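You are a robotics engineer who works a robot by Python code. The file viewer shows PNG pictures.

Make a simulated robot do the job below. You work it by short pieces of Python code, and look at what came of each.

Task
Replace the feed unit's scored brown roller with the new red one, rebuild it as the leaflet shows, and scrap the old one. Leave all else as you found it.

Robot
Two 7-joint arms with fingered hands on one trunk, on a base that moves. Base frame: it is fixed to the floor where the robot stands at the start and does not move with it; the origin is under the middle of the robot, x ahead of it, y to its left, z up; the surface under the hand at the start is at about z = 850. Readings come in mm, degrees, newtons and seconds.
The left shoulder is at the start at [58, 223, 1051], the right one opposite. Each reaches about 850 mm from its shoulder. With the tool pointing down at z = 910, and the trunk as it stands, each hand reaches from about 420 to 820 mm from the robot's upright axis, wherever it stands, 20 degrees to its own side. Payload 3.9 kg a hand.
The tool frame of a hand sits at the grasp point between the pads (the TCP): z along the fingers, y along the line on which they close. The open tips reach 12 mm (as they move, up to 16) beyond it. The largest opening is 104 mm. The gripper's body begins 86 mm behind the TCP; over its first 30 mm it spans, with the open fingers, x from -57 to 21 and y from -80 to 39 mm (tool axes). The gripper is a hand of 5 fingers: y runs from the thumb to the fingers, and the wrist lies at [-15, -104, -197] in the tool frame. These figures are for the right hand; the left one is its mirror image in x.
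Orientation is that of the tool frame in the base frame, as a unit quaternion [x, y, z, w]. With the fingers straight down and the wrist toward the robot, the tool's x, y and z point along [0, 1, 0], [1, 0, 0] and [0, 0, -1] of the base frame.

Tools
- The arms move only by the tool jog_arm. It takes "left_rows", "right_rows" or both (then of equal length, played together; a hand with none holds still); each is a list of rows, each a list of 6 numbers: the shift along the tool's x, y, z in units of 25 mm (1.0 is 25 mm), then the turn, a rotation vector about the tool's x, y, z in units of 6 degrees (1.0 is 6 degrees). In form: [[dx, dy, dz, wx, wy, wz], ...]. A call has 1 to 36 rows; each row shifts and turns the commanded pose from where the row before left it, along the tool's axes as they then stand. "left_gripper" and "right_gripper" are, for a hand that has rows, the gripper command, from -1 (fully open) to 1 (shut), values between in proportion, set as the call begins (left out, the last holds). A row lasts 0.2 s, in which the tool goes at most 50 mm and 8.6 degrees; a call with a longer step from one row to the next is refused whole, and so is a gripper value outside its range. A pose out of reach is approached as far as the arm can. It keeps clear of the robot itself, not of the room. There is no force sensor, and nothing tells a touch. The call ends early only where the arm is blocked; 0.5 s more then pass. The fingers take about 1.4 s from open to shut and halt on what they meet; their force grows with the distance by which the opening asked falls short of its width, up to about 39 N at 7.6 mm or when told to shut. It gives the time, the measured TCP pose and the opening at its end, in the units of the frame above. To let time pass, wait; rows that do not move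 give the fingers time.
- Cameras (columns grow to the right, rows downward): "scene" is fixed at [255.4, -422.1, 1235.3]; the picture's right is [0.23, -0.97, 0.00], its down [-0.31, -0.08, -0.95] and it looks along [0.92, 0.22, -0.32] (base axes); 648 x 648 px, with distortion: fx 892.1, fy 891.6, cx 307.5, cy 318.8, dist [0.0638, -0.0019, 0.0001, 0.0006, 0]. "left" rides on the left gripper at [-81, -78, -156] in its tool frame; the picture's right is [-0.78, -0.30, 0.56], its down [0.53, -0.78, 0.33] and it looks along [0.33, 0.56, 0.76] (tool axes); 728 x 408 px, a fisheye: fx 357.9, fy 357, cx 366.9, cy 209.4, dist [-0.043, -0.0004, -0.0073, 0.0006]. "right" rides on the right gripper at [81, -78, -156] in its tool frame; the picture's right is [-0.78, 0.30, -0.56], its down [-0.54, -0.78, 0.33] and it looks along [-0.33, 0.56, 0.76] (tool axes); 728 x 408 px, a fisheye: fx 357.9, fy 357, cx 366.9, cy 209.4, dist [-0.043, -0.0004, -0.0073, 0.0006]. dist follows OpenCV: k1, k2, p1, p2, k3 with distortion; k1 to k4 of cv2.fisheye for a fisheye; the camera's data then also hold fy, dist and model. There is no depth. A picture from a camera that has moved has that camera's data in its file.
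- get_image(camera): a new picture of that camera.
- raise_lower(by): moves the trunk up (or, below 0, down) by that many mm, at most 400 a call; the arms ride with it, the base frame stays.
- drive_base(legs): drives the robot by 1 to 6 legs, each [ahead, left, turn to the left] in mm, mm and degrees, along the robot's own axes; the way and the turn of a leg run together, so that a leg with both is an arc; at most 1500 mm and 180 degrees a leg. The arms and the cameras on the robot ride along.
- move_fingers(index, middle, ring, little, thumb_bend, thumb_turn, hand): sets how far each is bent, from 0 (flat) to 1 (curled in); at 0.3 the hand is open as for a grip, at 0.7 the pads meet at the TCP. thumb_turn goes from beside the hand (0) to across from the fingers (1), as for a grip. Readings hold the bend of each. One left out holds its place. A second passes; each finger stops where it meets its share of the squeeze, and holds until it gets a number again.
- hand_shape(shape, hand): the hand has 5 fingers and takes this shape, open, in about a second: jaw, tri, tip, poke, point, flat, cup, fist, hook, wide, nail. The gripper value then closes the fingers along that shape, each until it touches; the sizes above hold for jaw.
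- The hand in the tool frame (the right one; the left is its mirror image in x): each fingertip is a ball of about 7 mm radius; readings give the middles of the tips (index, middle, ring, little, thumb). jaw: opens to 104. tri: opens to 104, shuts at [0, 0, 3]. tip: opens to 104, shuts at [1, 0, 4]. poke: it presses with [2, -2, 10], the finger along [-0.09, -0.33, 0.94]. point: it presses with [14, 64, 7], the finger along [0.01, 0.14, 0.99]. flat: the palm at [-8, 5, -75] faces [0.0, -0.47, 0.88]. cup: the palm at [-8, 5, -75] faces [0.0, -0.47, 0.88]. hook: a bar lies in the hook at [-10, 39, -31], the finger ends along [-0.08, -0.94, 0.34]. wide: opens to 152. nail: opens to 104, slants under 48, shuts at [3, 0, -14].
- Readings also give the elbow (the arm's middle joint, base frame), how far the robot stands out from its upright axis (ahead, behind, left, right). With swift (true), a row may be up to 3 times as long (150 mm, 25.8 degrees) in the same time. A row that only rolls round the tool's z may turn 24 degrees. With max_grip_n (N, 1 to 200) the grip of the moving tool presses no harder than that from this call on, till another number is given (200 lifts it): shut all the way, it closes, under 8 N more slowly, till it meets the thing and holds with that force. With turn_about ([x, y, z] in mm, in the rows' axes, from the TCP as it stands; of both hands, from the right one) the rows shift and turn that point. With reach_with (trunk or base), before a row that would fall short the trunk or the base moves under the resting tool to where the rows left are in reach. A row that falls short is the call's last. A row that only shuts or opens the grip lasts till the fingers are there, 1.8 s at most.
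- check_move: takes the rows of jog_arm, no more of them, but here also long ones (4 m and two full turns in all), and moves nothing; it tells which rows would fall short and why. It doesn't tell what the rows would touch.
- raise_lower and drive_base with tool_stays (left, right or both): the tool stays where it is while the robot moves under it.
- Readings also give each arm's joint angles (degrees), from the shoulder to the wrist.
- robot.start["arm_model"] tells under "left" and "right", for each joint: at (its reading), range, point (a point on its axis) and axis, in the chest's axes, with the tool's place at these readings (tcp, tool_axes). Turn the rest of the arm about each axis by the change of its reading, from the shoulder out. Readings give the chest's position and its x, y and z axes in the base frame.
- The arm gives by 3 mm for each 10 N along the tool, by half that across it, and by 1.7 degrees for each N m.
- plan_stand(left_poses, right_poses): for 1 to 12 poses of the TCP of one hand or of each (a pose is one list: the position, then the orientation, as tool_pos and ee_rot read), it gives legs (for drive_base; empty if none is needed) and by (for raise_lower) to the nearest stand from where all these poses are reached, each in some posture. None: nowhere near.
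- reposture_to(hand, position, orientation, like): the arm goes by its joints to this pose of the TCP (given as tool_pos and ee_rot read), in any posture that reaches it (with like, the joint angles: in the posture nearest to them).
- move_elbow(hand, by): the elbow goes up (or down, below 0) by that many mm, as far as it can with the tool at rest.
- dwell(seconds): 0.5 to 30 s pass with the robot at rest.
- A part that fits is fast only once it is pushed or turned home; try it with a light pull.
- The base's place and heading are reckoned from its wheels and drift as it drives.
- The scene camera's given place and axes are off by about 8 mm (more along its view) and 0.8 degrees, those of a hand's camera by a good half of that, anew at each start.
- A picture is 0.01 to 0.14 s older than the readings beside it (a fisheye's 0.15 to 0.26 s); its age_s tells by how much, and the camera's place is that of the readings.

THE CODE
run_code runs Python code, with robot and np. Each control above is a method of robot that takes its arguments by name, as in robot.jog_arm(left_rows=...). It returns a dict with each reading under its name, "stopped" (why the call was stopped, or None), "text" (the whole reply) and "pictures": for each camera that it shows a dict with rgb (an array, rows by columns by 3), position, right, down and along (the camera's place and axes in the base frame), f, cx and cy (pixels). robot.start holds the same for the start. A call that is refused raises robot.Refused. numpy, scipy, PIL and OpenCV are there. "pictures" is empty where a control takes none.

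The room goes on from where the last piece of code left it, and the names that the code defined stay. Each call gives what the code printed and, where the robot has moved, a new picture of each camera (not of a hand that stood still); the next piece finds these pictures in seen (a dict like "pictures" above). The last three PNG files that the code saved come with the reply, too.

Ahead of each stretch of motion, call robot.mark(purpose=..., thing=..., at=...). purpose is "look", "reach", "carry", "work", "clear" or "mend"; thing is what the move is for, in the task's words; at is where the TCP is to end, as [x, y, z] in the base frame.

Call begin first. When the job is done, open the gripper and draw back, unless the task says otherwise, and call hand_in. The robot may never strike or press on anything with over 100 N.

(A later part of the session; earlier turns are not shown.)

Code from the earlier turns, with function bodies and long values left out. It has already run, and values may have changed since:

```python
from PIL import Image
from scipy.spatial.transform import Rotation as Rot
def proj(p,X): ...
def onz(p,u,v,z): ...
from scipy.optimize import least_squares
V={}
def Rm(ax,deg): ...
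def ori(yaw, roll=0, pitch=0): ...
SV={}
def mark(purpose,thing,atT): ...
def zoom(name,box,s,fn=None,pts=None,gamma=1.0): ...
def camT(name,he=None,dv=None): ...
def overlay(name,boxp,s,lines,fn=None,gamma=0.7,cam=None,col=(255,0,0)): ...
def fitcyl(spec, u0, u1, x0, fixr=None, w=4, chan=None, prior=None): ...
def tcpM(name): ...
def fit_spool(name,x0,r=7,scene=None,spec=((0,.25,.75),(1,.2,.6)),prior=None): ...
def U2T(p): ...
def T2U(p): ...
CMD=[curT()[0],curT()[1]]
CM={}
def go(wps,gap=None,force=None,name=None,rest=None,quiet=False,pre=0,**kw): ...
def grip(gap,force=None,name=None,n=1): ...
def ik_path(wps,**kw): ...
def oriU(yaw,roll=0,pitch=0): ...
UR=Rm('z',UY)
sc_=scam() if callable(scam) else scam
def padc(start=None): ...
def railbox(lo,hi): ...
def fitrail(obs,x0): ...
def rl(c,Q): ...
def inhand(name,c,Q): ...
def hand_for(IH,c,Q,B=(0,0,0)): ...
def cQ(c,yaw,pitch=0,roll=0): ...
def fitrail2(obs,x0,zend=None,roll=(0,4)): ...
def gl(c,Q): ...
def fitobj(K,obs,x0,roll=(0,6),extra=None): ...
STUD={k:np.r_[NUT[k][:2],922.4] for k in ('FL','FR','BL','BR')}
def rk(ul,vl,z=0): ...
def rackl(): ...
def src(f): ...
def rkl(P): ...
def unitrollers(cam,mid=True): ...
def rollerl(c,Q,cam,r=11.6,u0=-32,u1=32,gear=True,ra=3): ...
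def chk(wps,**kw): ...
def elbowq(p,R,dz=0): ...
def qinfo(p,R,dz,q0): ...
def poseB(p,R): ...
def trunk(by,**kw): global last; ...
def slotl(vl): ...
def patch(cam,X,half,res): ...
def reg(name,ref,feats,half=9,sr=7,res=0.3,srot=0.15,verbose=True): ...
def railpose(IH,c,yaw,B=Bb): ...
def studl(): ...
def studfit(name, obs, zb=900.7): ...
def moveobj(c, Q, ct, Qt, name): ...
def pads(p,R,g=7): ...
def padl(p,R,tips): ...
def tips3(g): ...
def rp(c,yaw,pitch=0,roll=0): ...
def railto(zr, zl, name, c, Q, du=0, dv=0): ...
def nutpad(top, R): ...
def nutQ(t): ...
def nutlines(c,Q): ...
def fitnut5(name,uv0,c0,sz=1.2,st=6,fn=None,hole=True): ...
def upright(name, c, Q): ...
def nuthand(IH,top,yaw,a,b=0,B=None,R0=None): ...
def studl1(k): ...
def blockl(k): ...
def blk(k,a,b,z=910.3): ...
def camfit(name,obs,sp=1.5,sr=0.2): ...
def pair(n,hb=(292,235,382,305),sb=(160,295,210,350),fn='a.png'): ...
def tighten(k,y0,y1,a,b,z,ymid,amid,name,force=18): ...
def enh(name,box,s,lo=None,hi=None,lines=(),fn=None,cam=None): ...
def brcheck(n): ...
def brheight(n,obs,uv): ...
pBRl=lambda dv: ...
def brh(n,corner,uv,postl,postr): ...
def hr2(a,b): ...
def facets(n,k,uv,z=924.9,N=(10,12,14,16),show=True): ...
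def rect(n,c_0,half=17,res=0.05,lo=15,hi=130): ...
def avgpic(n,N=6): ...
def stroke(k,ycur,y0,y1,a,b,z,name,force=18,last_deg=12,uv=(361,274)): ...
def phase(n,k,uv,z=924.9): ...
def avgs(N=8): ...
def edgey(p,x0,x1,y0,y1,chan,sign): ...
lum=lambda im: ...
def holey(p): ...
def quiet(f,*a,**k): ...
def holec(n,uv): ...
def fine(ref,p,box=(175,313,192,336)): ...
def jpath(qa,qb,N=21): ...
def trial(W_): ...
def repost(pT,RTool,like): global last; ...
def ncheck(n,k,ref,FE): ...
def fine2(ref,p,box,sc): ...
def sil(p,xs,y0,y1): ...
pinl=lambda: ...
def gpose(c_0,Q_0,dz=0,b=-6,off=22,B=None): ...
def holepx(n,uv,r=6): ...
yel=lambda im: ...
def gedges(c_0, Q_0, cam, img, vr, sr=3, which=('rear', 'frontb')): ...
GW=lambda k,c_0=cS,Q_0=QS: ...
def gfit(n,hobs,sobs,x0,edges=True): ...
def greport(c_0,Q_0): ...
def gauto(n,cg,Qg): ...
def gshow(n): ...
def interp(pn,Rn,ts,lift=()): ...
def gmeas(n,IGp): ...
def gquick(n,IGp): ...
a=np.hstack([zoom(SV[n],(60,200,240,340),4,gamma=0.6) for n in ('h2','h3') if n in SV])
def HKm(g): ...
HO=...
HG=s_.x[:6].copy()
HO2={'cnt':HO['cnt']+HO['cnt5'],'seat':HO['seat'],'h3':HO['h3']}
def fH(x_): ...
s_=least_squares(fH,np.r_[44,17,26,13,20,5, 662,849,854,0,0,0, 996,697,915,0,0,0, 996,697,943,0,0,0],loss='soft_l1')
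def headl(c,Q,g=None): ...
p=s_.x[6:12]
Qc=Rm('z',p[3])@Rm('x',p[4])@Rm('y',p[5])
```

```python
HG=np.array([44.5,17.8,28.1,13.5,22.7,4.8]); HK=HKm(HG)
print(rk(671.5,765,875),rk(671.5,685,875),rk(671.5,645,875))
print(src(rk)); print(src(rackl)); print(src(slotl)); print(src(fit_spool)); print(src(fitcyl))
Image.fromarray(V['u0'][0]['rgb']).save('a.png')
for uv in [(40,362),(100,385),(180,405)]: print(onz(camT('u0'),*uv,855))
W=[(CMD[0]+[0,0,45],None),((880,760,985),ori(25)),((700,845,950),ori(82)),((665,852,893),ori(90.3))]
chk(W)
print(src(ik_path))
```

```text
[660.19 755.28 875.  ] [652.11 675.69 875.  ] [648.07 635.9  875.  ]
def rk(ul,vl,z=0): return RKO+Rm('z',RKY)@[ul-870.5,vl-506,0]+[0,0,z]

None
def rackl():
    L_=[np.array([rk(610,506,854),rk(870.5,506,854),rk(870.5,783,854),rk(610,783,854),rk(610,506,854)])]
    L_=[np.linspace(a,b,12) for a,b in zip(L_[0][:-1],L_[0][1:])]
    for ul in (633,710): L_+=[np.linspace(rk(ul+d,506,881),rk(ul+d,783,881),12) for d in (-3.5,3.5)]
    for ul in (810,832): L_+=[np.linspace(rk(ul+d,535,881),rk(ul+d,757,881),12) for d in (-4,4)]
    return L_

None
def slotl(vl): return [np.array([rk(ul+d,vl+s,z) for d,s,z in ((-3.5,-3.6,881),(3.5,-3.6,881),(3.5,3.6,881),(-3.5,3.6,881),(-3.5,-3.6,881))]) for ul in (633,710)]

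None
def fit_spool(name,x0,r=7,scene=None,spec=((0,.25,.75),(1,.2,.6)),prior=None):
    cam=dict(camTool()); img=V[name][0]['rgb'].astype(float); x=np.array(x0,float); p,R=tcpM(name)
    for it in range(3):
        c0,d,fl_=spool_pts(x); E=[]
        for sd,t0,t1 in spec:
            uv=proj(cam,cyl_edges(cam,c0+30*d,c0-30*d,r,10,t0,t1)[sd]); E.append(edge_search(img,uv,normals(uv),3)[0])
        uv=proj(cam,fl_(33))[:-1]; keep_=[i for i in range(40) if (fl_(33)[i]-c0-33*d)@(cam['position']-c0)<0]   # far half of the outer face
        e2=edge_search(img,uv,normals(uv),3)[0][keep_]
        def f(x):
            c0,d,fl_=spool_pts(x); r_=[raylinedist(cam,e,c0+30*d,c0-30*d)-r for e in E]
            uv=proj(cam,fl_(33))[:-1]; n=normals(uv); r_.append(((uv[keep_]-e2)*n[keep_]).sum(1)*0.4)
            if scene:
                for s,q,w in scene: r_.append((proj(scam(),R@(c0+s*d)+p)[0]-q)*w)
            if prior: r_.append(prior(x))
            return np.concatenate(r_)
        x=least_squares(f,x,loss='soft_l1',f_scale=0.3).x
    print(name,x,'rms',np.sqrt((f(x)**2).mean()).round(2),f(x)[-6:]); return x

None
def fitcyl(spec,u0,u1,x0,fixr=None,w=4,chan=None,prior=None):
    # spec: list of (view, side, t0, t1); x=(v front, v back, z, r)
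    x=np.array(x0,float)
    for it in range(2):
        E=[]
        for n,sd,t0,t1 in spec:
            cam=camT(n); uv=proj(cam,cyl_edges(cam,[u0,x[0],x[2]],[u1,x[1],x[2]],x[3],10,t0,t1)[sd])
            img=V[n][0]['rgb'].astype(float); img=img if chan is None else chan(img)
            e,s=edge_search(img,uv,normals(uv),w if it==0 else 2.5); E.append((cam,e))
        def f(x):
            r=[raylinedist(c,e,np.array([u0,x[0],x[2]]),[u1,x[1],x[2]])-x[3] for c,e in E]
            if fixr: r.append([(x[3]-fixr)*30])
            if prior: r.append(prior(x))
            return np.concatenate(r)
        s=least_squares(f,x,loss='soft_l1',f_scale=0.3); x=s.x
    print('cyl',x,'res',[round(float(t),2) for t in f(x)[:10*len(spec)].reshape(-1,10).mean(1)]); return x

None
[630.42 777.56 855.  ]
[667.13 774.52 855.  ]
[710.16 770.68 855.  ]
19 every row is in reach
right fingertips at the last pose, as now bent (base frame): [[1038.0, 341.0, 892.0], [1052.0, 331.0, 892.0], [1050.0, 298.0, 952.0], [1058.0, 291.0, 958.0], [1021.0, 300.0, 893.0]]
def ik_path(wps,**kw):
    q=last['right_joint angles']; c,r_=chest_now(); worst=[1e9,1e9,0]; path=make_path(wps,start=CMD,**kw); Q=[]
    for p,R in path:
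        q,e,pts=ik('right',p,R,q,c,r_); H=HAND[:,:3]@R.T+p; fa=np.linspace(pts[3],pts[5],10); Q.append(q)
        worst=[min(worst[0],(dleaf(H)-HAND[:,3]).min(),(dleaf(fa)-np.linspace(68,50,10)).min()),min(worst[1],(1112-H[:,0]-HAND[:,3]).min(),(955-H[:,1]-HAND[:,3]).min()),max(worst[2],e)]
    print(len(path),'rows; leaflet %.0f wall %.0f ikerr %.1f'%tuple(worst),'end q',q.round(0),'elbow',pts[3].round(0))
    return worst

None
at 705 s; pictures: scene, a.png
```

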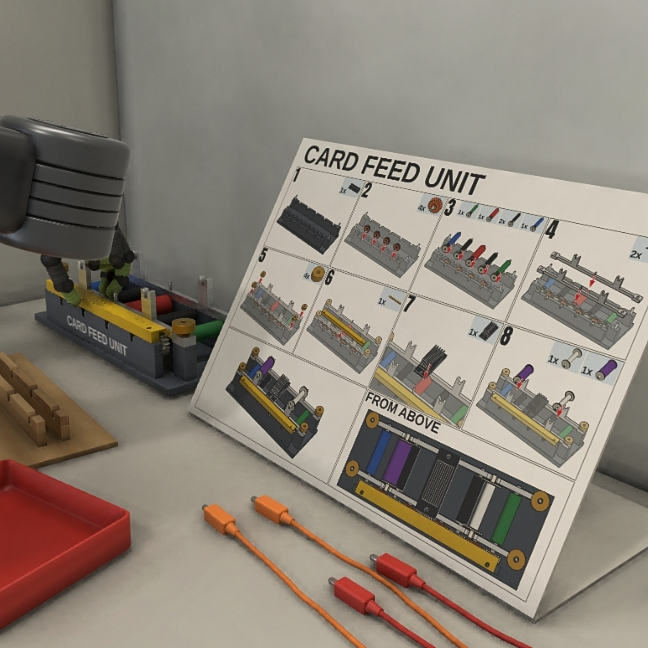

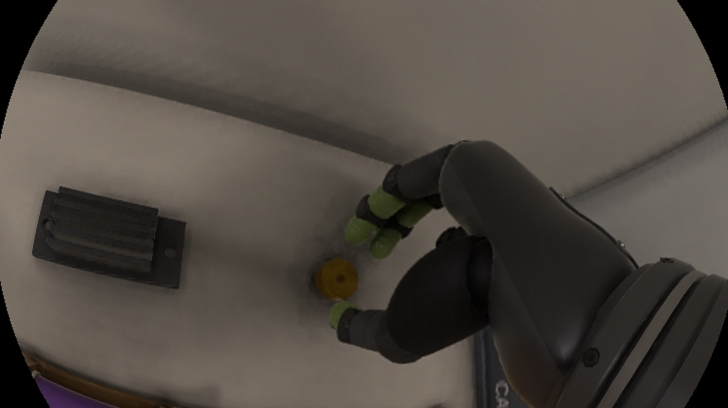

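```python
p1=CMD[0]+[-4,0,46]
mark('clear','guard',p1)
go([(p1,None)],endstep=25,quiet=True)
W=[((880,760,990),ori(25)),((700,845,950),ori(82)),((665,852,896),ori(90.3))]
ik_path(W)
mark('reach','head',(662.5,849.3,869.5))
go(W,gap=42,force=20,name='x1',rest=4,startstep=25)
avgpic('x1')
cH=np.array([662.8,849.4,853.3]); QH=Rm('z',0.5)
enh('x1',(240,200,420,340),6,lo=5,hi=110,lines=headl(cH,QH),fn='a.png')
print(tcpM('x1')[0]-CMD[0])
a=np.vstack([np.hstack([zoom(s,(40,270,64,300),16,gamma=0.8),zoom(s,(135,318,170,348),16,gamma=0.8)]) for s in (SV['e0'],SV['x1'])])
Image.fromarray(a).save('b.png')
```

```text
17 rows; leaflet 186 wall 44 ikerr 0.0 end q [ 57.  52. -66. 110.  57. -58.  21.] elbow [ 755.  454. 1084.]
t 710.4 TCP [664.55 853.4  899.7 ] yaw/roll/pitch [90.1   0.11  0.03] gap 41.6 stopped None
  q [57.6, 52.6, -66.1, 111.4, 57.2, -58.4, 21.6] elbow [ 757.55  454.95 1085.5 ] chest [ 244.98  549.12 1197.1 ]
  tips [[9.4, 28.0, 4.4], [-9.2, 28.4, 3.9], [-25.0, -7.0, -56.5], [-36.0, -7.6, -62.3], [-0.1, -28.9, 3.0]] [0.54, 0.54, 0.95, 0.97, 0.54, 1.0]
  read-cmd [-0.45  1.4   3.7 ] [ 0.11  0.03 -0.2 ]
[-0.45  1.4   3.7 ]
at 710 s; pictures: scene, right, a.png, b.png
```

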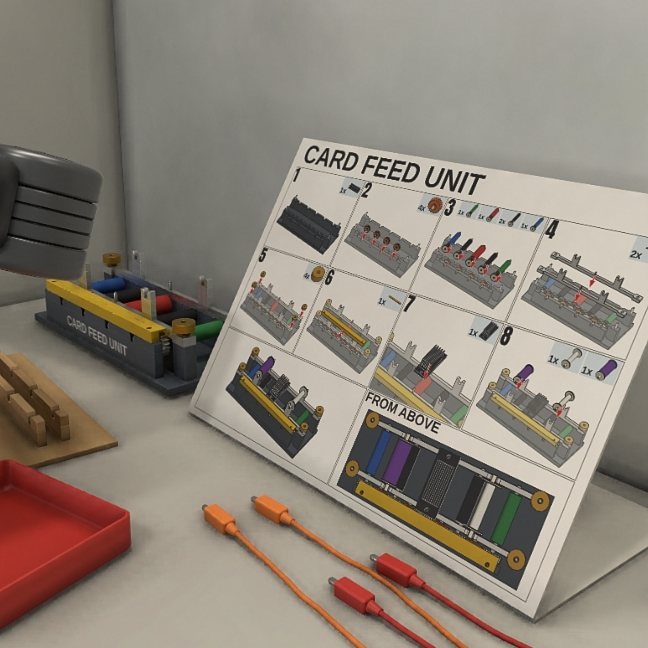

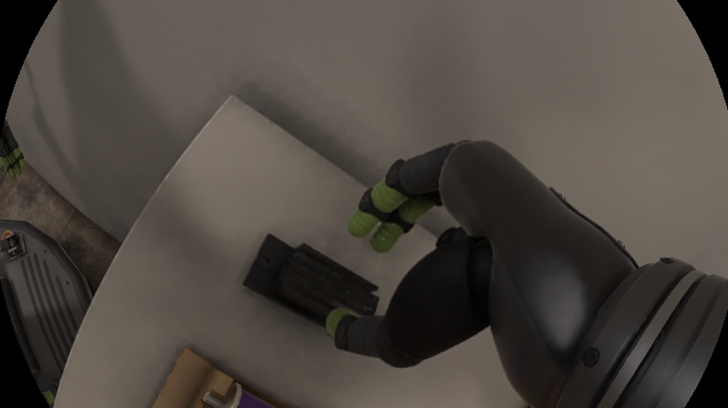

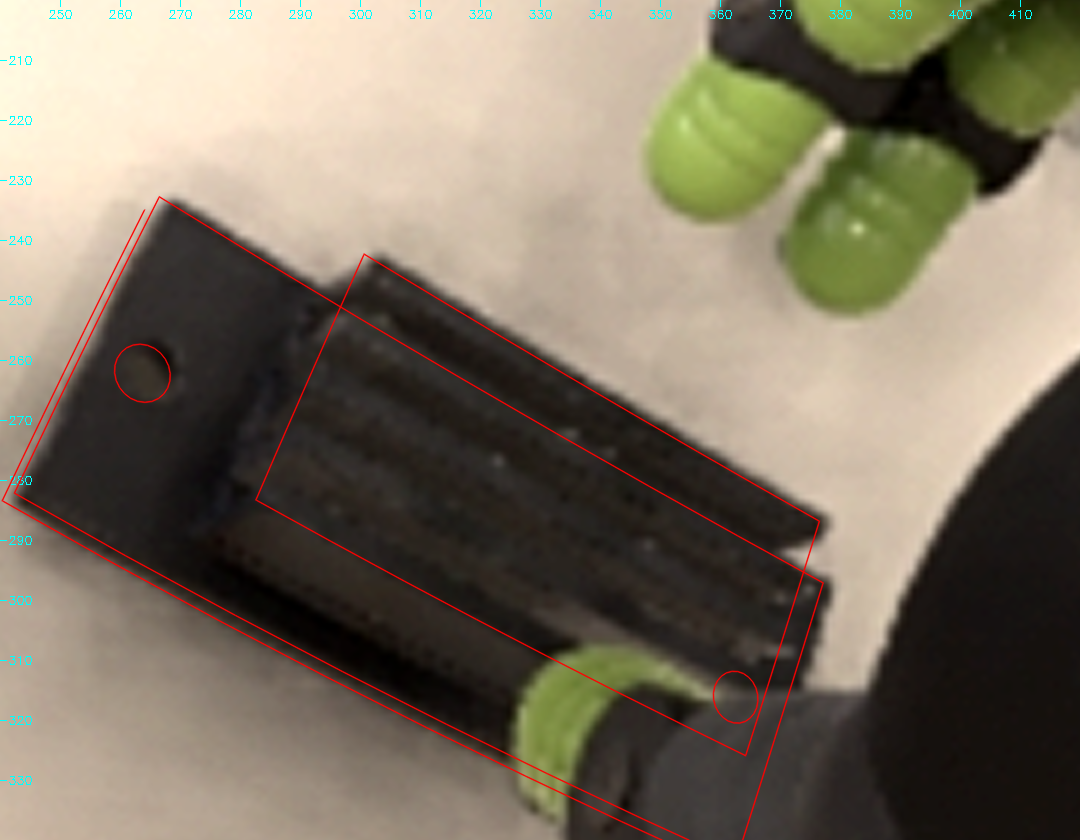

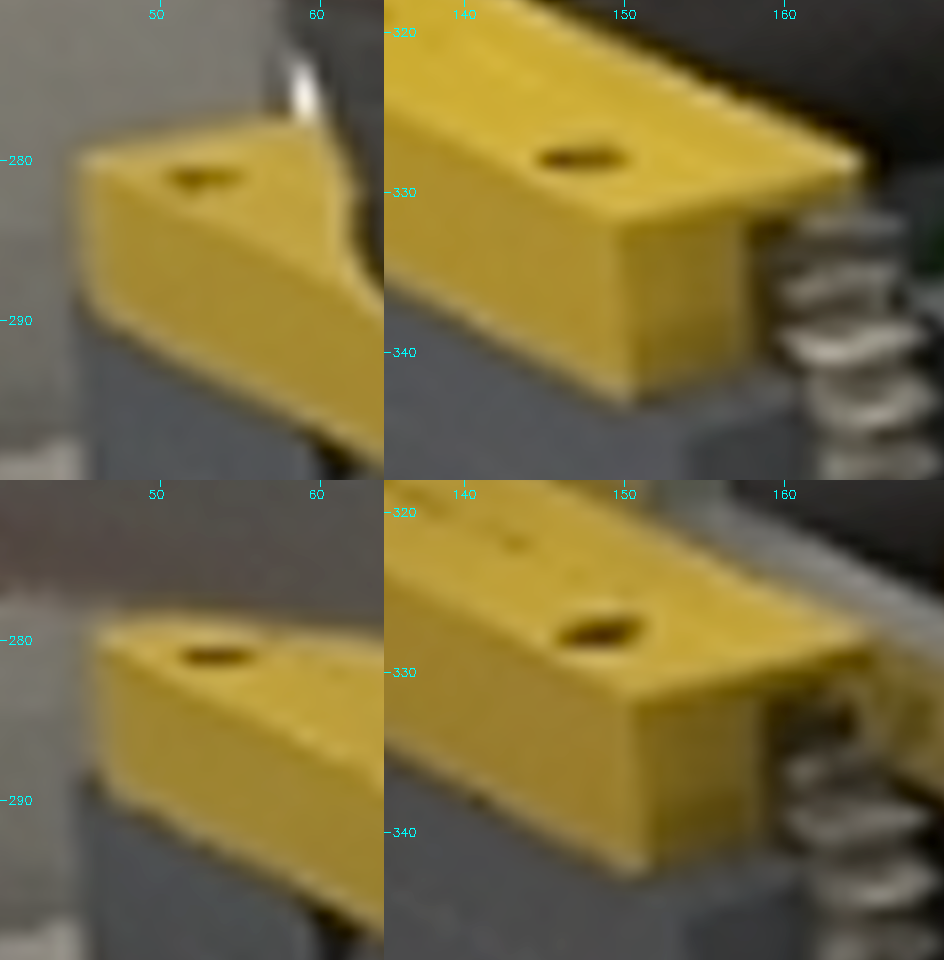

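```python
p=CMD[0]+[-1.2,-3.8,-30.2]
go([(p+[0,0,14],ori(90.6)),(p,ori(90.6))],step=16,name='x2',rest=2)
cH=np.array([663.5,849.3,853.3])
enh('x2',(240,195,420,335),6,lo=5,hi=110,lines=headl(cH,QH),fn='a.png')
print(tcpM('x2')[0])
```

```text
t 711.9 TCP [663.9  849.78 869.6 ] yaw/roll/pitch [90.57  0.11  0.03] gap 41.6 stopped None
  q [54.1, 52.3, -67.2, 109.8, 54.3, -54.7, 20.9] elbow [ 753.52  449.7  1073.5 ] chest [ 244.9   549.07 1197.1 ]
  tips [[9.4, 28.0, 4.4], [-9.2, 28.4, 3.9], [-25.0, -7.0, -56.5], [-36.0, -7.6, -62.3], [-0.1, -28.9, 3.0]] [0.54, 0.54, 0.95, 0.97, 0.54, 1.0]
  read-cmd [0.1  1.58 3.8 ] [ 0.11  0.03 -0.03]
[663.9  849.78 869.6 ]
at 712 s; pictures: scene, right, a.png
```

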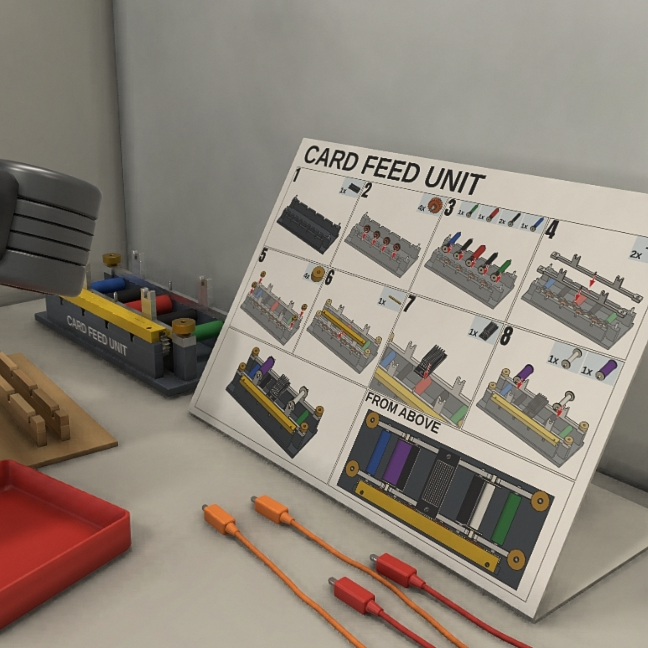

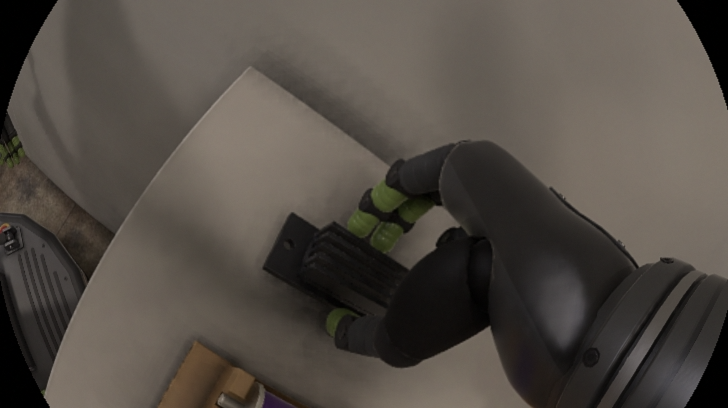

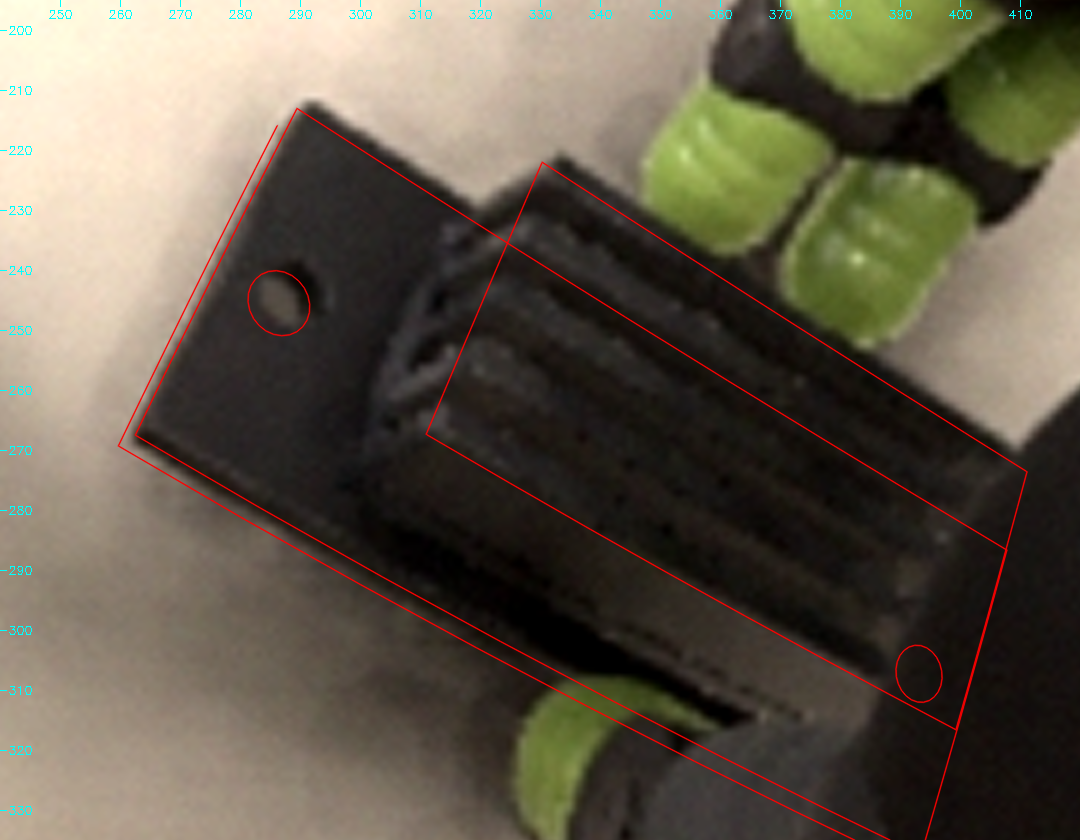

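```python
grip(21,22,'x3',n=3)
avgpic('x3')
Image.fromarray(np.hstack([enh('x3',(250,195,420,325),5,lo=5,hi=110),enh('h3',(250,195,420,325),5,lo=5,hi=110)])).save('a.png')
```

```text
t 713.7 TCP [663.79 849.94 869.7 ] yaw/roll/pitch [90.57  0.22  0.07] gap 22.3 stopped None
  q [54.1, 52.3, -67.2, 109.8, 54.3, -54.6, 20.9] elbow [ 753.52  449.7  1073.5 ] chest [ 244.96  548.98 1197.1 ]
  tips [[9.1, 17.7, 4.4], [-8.8, 18.7, 3.5], [-25.3, -6.0, -64.2], [-35.6, -5.7, -69.3], [0.4, -19.8, 2.2]] [0.61, 0.61, 1.0, 1.0, 0.6, 1.0]
  read-cmd [-0.01  1.74  3.9 ] [ 0.22  0.07 -0.03]
at 714 s; pictures: scene, right, a.png
```

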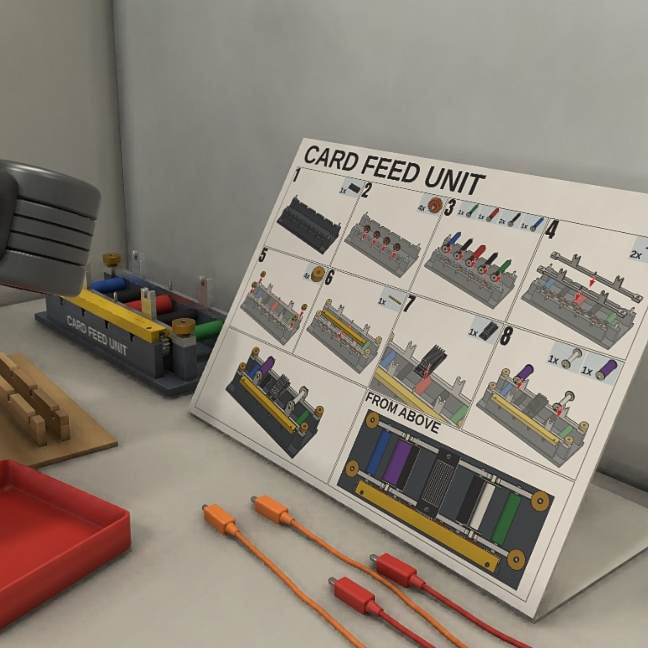

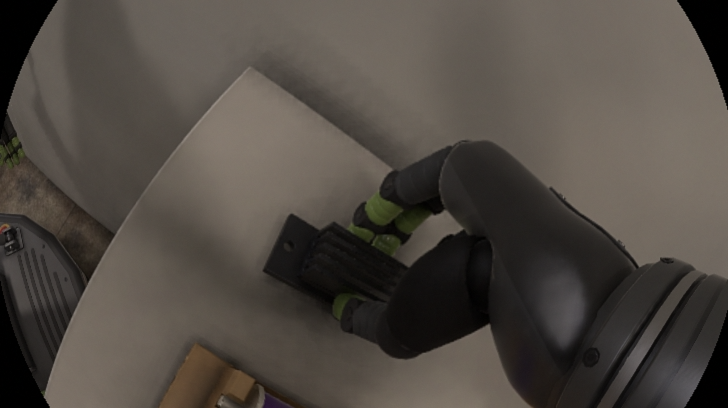

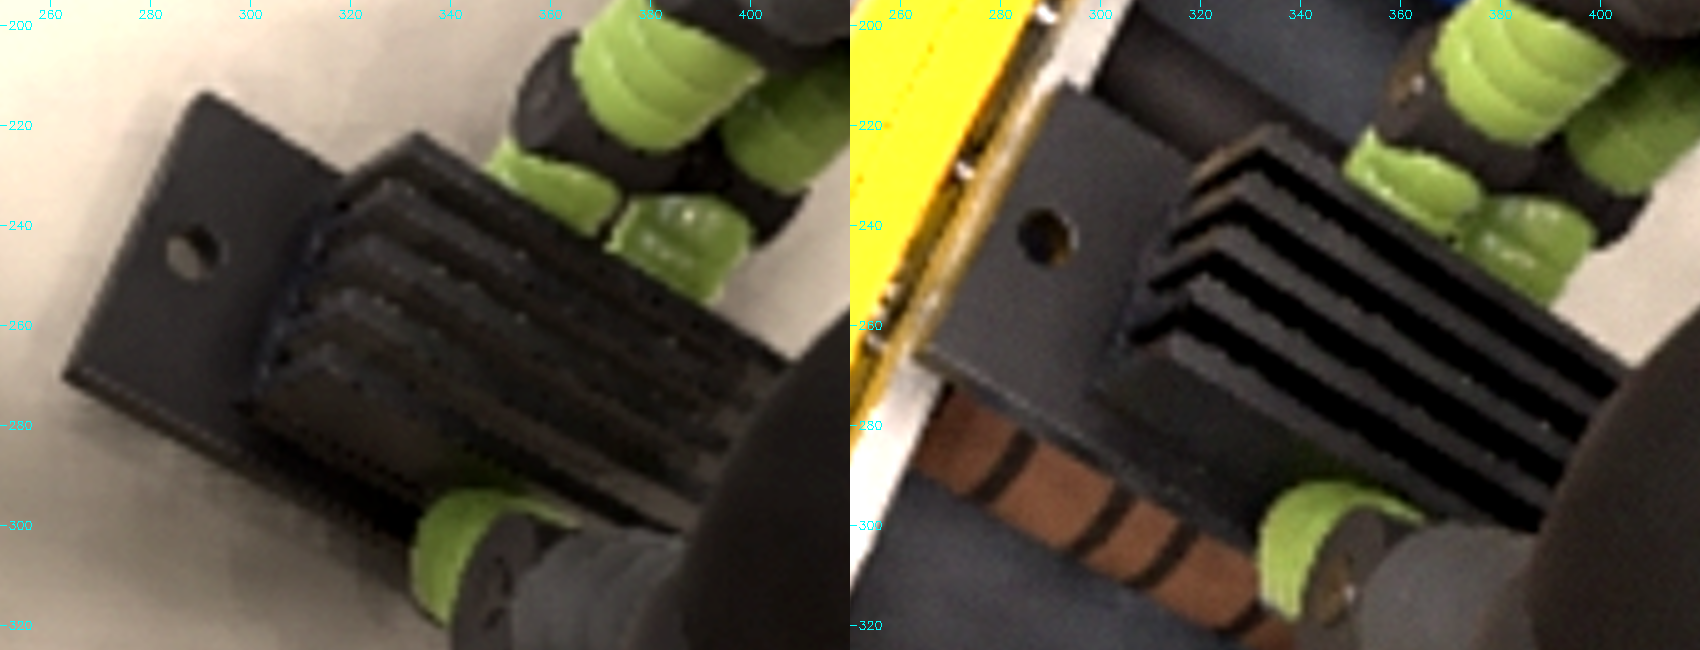

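```python
print(CM['h2'][0],tcpM('h2')[0],CM['h1'][0],CM['h3'][0],tcpM('h3')[0])
pT=np.array([995.3,695.2,948.0])
W=[(CMD[0]+[0,0,50],None),((800,780,985),oriU(90)),((980,697,988),oriU(90)),(pT+[0,0,14],oriU(90)),(pT,oriU(90))]
ik_path(W)
mark('carry','head',(996.2,696.8,931.4))
go(W,name='x4',rest=5,endstep=6)
avgpic('x4'); SV['x4']=avgs(6)
enh('x4',(250,195,420,325),7,lo=5,hi=140,fn='a.png')
zoom(SV['x4'],(85,245,195,310),11,gamma=0.7,fn='b.png');
```

```text
[996.9 698.9 930.3] [996.57 696.79 931.44] [997.2 697.4 931.5] [996.9 698.9 958.3] [995.73 697.96 958.68]
15 rows; leaflet 67 wall 48 ikerr 0.0 end q [ 64.  63. -52.  54. 101. -70. -53.] elbow [ 768.  408. 1133.]
t 718.4 TCP [997.84 692.69 949.3 ] yaw/roll/pitch [89.62  0.11  0.03] gap 22.2 stopped None
  q [64.9, 63.4, -53.0, 53.7, 102.0, -69.7, -53.5] elbow [ 769.74  404.44 1136.8 ] chest [ 245.93  548.81 1195.8 ]
  tips [[9.1, 17.7, 4.4], [-7.9, 18.3, 4.3], [-25.0, -5.0, -65.6], [-36.3, -4.3, -70.6], [0.0, -20.0, 2.9]] [0.61, 0.61, 1.0, 1.0, 0.6, 1.0]
  read-cmd [ 2.54 -2.51  1.3 ] [0.11 0.03 0.07]
at 718 s; pictures: scene, right, a.png, b.png
```

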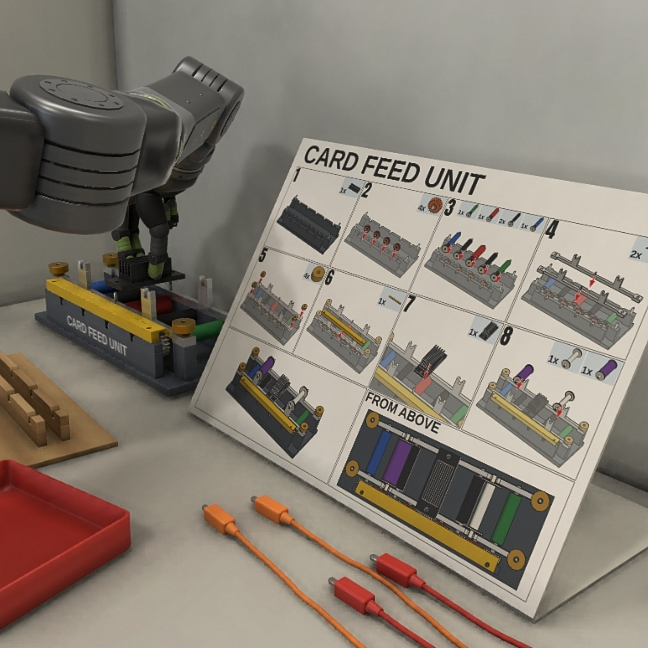

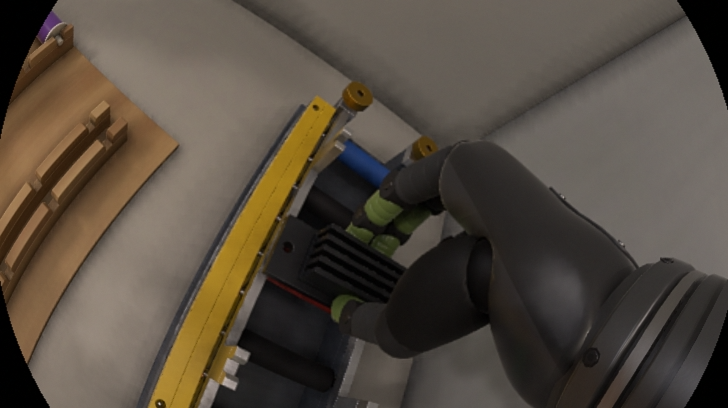

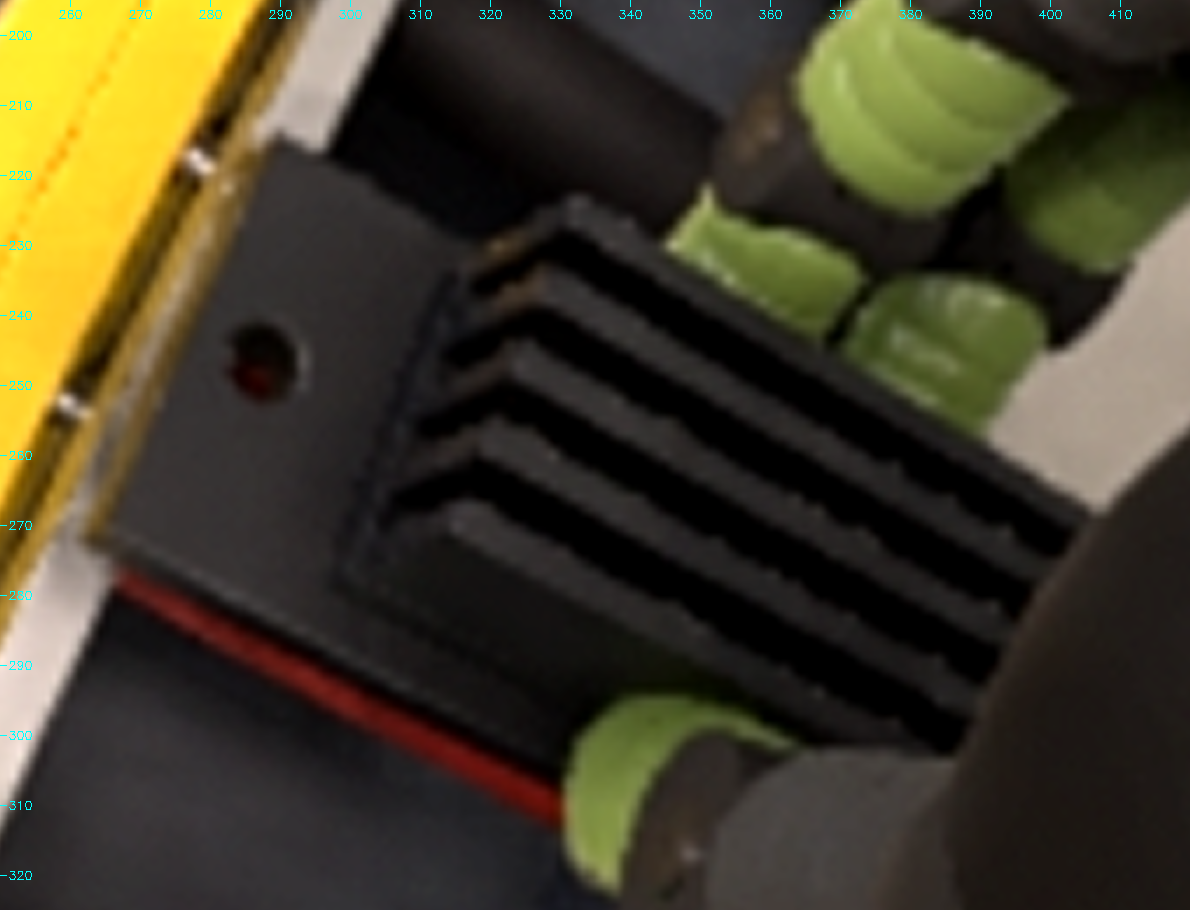

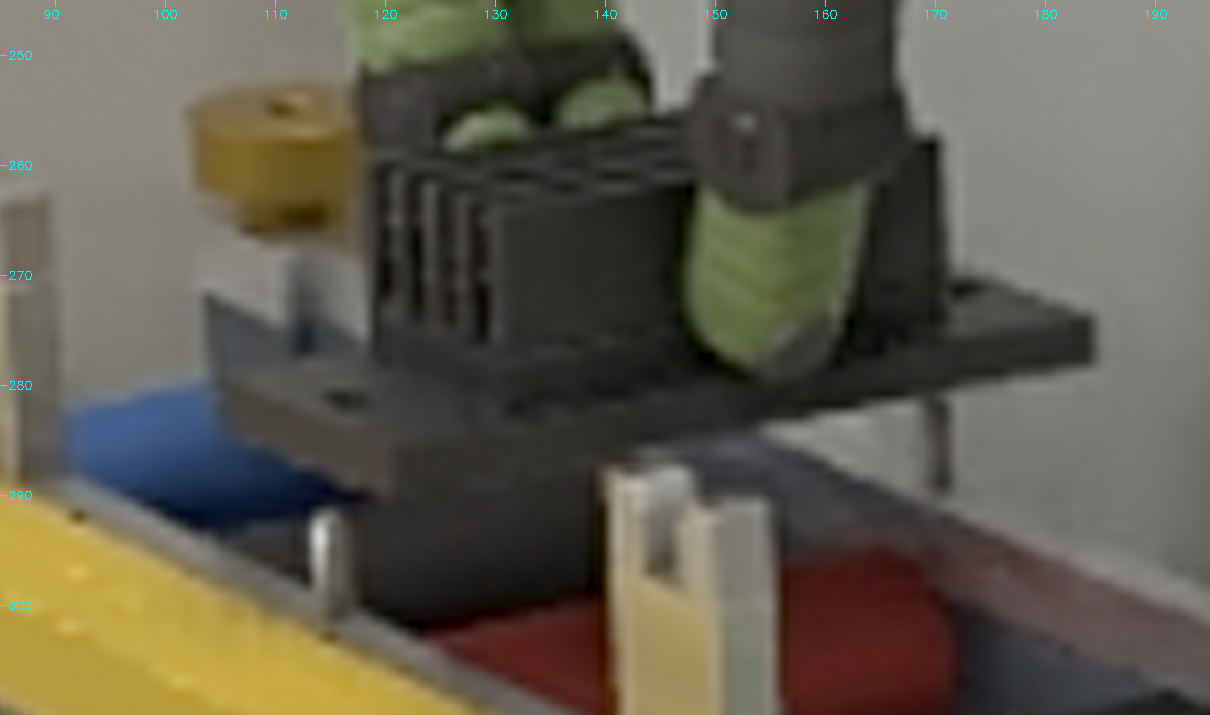

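```python
cam=camT('x4')
PF=U2T([-38,0,922]); PBk=U2T([38,0,922])
feats=[np.r_[STUD['FL'][:2],924.9],np.r_[STUD['BL'][:2],924.9],U2T([-38,-75,940]),U2T([-38,75,940])]
print(proj(cam,feats))
reg('x4','h0',[tuple(f)+(0,) for f in feats],half=9,sr=5)
print(tcpM('x4')[0],tcpM('h2')[0])
cam=camT('x4')
ob=[(cam,k,np.array(uv)) for k,uv in dict(FL=(289.3,214.6),FR=(262.1,272.3),hF=(287.9,246.7),fFL=(332.6,223.1),fFR=(312.9,270.3)).items()]
ob+=[(sc_,k,np.array(uv)) for k,uv in dict(FL=(104.5,279.3),FR=(120.6,285.7),FRb=(120.6,290.5),BR=(184.6,273.5),BRb=(184.6,277.9),hF=(116.4,281.5),hB=(172.5,271.4),fBR=(170.5,257.5),fFR=(130.6,263.5),fFL=(118.8,259.5)).items()]
cHd,QHd=fitobj(HK,ob,[997,693,933,0,0,0],roll=(0,3))
print(T2U(cHd+QHd@HK['hF']),T2U(cHd+QHd@HK['hB']))
def unitl():
    L=[]
    for U_ in (-38,38):
        L+=[np.array([U2T([U_,0,910.3]),U2T([U_,0,922])])]
        for d in (-4,4): L+=[np.array([U2T([U_+d,v_,910.3]) for v_ in np.linspace(-130,130,30)])]
    th=np.linspace(0,2*np.pi,25)
    for k in STUD: L+=[np.c_[STUD[k][0]+12*np.cos(th),STUD[k][1]+12*np.sin(th),924.9+0*th]]
    return L
enh('x4',(180,70,450,408),4,lo=5,hi=180,lines=headl(cHd,QHd)+unitl(),fn='a.png')
overlay(SV['x4'],(85,245,195,310),11,headl(cHd,QHd)+unitl(),fn='b.png',cam=sc_);
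```

```text
[[360.44  92.58]
 [428.68 147.17]
 [233.67 365.52]
 [340.38 138.73]]
  skip (np.float64(1035.1376497878362), np.float64(841.4986504049011), np.float64(924.9), 0) 0.78
reg 3 dv [ 0.13  0.62  0.47 -0.02 -0.03 -0.  ] res px [ 0.3  0.3  0.1  0.  -0.4 -0.3]
  ref-now [-2.47  1.31  8.73] [-1.01 -0.05 -0.43]
[998.05 693.25 949.78] [996.57 696.79 931.44]
centre [997.7 692.2 934.8] ypr [1.23 0.46 1.16] res [-0.2 -0.8  1.3 -1.9 -1.   0.4 -1.1  0.3  0.3  0.1  0.  -0.2  0.2  0.3  0.3 -0.4  0.5  0.4  0.6 -0.2  1.1  0.1 -0.3  0.1  0.9 -0.6 -0.   0.4 -0.7
 -0.5  0.4]
[-36.39  -5.68 935.55] [ 39.56  -3.44 934.01]
at 718 s; pictures: a.png, b.png
```

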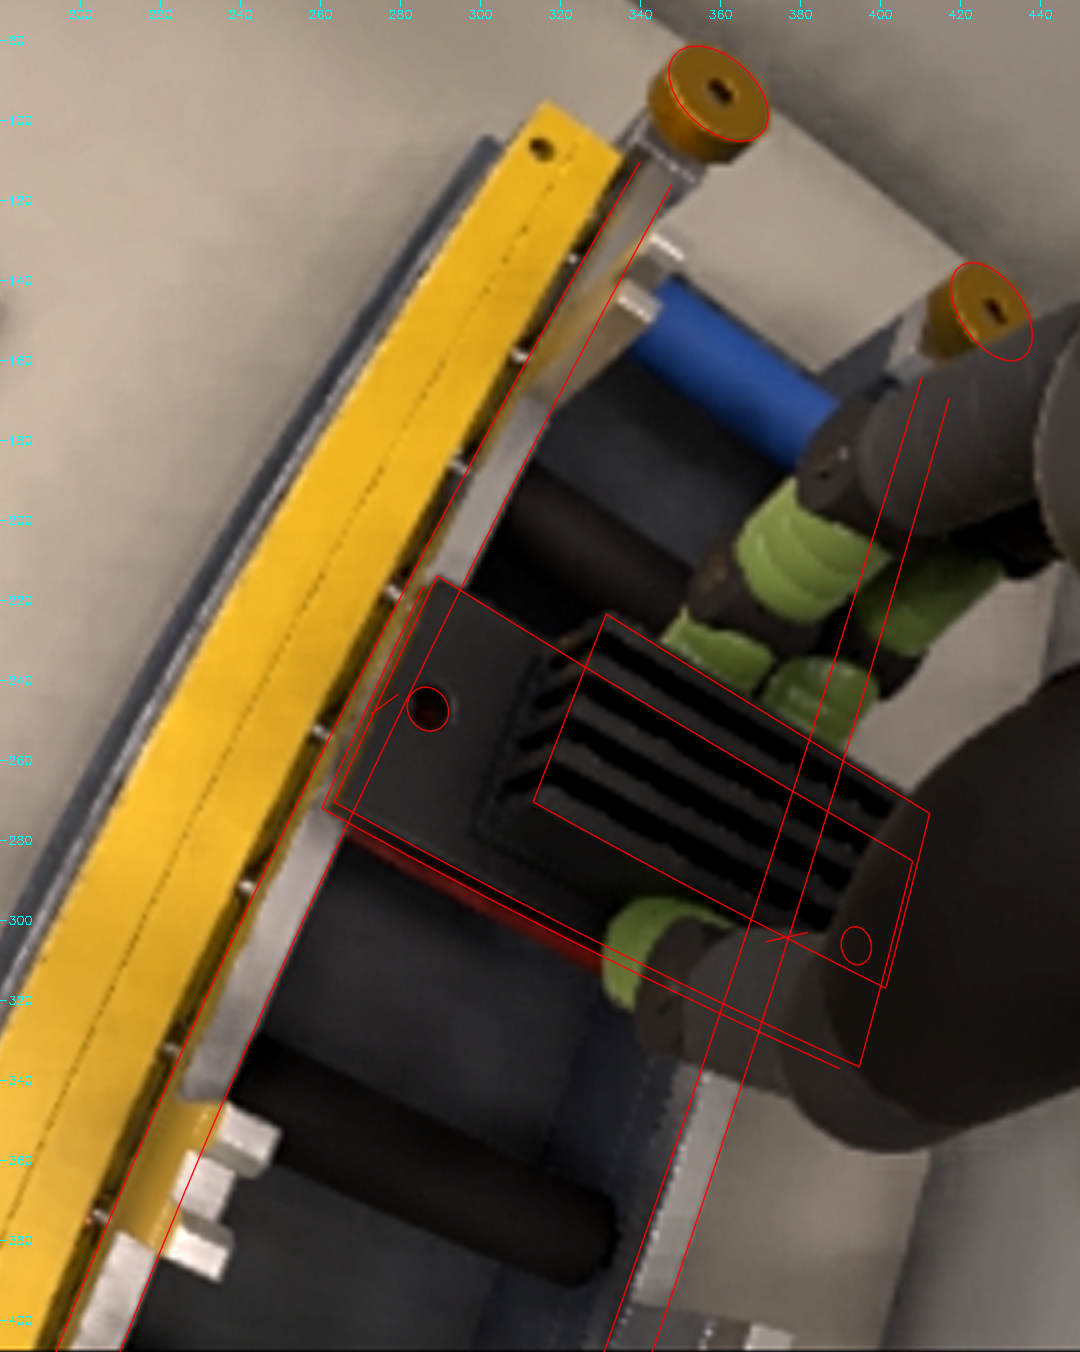

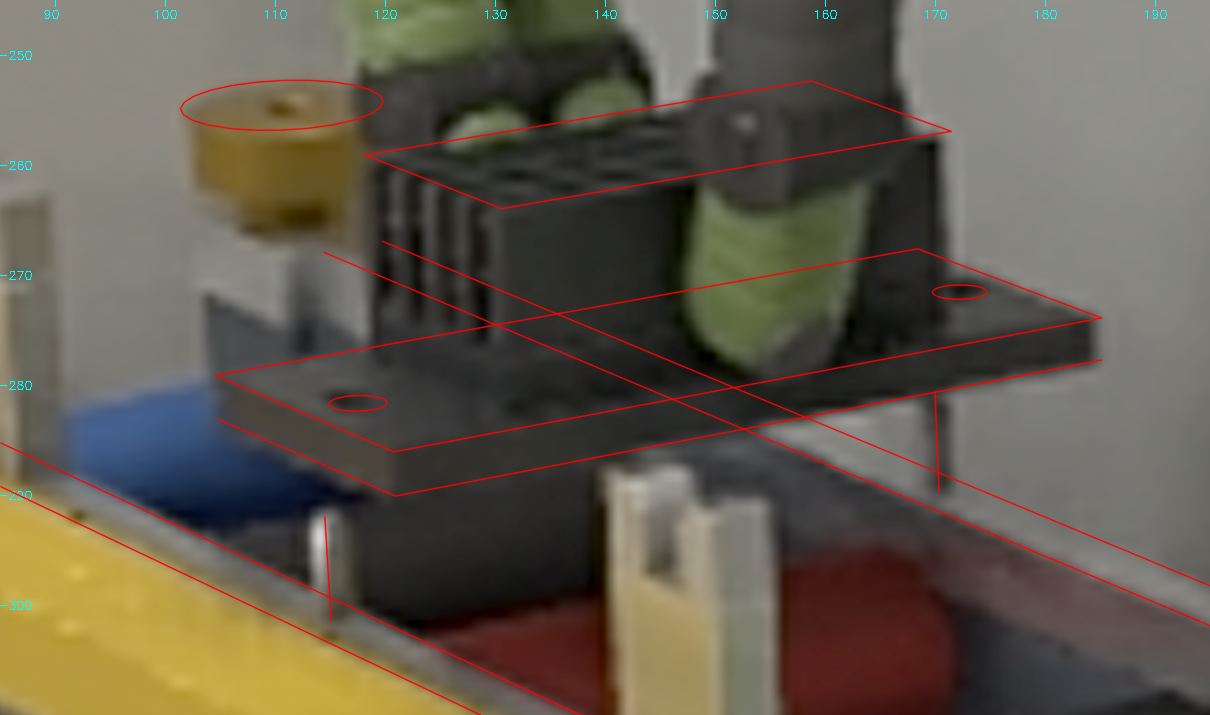

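```python
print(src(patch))
def finyaw(n,c,zt):
    cam=camT(n); X=np.array([c[0],c[1],zt]); P=patch(cam,X,32,0.2).astype(float); P=P.mean(2) if P.ndim==3 else P
    # rows: u, cols: v
    k=P.shape[0]//2; best=[]
    prof=lambda u0,u1: P[k+int(u0/0.2):k+int(u1/0.2),k-55:k+55].mean(0)
    us=[-20,-12,-4,4,12]; ref=prof(-8,0); ref=ref-ref.mean(); sh=[]
    for u_ in us:
        A=P[k+int((u_-4)/0.2):k+int((u_+4)/0.2)].mean(0)
        cc=[np.dot(ref[10:-10],A[k-45+s:k+45+s]) for s in range(-10,11)]; j=int(np.argmax(cc)); j=min(max(j,1),19)
        sh.append((j-10+0.5*(cc[j-1]-cc[j+1])/(cc[j-1]-2*cc[j]+cc[j+1]))*0.2)
    a=np.polyfit(us,sh,1); print(n,np.round(sh,2),'yaw %.2f'%np.degrees(a[0])); return P
Ps=[finyaw('h0',(997,696.5),938.5),finyaw('h1',(997,696.5),938.5),finyaw('h2',(997,696.5),938.5),finyaw('h3',(995.8,698),966.7),finyaw('x4',cHd,cHd[2]+22.7)]
Image.fromarray(np.clip(np.hstack(Ps)*3,0,255).astype(np.uint8)).save('a.png')
```

```text
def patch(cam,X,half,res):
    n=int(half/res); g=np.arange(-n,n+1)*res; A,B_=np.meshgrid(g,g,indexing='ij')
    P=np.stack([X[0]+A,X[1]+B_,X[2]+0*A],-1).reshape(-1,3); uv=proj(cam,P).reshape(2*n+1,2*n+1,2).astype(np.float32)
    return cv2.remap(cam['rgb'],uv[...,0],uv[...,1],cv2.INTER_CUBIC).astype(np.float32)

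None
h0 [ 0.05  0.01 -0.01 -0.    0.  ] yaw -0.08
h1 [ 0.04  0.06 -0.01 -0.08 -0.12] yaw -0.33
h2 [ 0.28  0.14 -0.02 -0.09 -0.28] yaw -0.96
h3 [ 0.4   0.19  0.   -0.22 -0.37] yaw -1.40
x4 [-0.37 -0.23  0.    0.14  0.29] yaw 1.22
at 718 s; pictures: a.png
```

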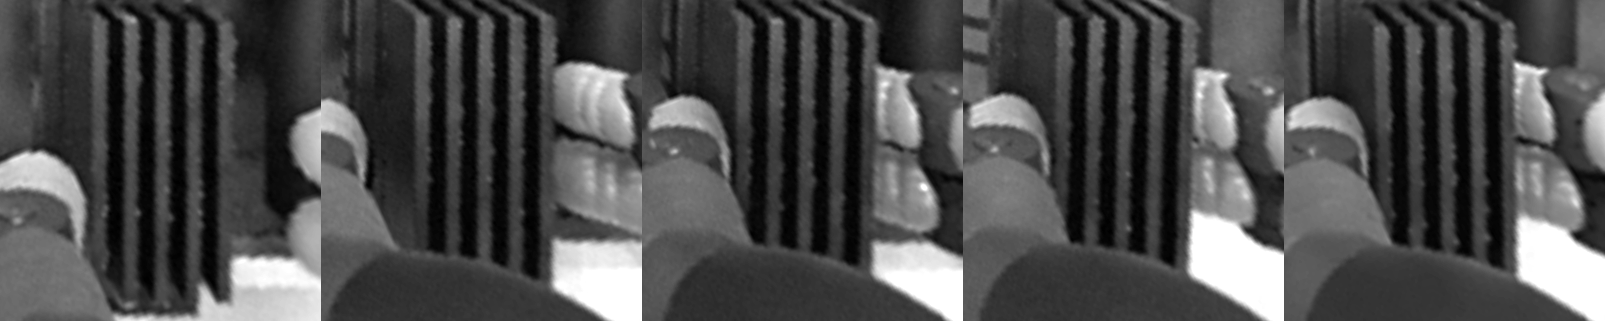

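```python
QHt=Rm('z',-0.35)@Rm('x',0.2)@Rm('y',0.4)
p,R=moveobj(cHd,QHd,(996.2,696.7,929.3),QHt,'x4'); print(p-CMD[0])
IHd=inhand('x4',cHd,QHd)
go([(p+[0,0,3],R),(p,R)],step=4,name='x5',rest=4)
avgpic('x5'); SV['x5']=avgs(6)
reg('x5','x4',[tuple(f)+(0,) for f in feats],half=9,sr=5)
p_,R_=tcpM('x5'); c5=p_+R_@IHd[0]; Q5=R_@IHd[1]
print(c5,Rot.from_matrix(Q5).as_euler('ZXY',degrees=True),T2U(c5+Q5@HK['hF']),T2U(c5+Q5@HK['hB']))
finyaw('x5',c5,c5[2]+22.7)
enh('x5',(250,195,420,325),7,lo=5,hi=140,lines=headl(c5,Q5)+unitl(),fn='a.png')
overlay(SV['x5'],(85,245,195,310),11,headl(c5,Q5)+unitl(),fn='b.png',cam=sc_);
```

```text
[-1.72  4.54 -5.48]
t 720.2 TCP [994.79 698.98 943.1 ] yaw/roll/pitch [87.92 -0.12 -0.39] gap 23.4 stopped None
  q [63.5, 64.0, -53.2, 56.5, 101.0, -67.2, -50.2] elbow [ 769.44  403.99 1133.7 ] chest [ 245.93  548.81 1195.8 ]
  tips [[8.8, 16.5, 3.2], [-9.9, 18.7, 3.6], [-25.0, -5.0, -65.6], [-36.3, -4.3, -70.6], [0.0, -20.0, 2.9]] [0.62, 0.61, 1.0, 1.0, 0.6, 1.0]
  read-cmd [ 1.21 -0.76  0.58] [ 0.15  0.36 -0.04]
reg 4 dv [-0.96 -0.66  1.   -0.   -0.    0.01] res px [-0.4 -0.3  0.2  0.3  0.  -0.   0.   0. ]
  ref-now [ 4.21 -5.08  5.68] [0.21 0.41 1.69]
[993.61 697.26 929.1 ] [-0.46  0.25  0.75] [-40.59   0.44 929.59] [ 35.4    0.44 928.6 ]
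x5 [ 0.05  0.04 -0.02 -0.03  0.01] yaw -0.11
at 720 s; pictures: scene, right, a.png, b.png
```

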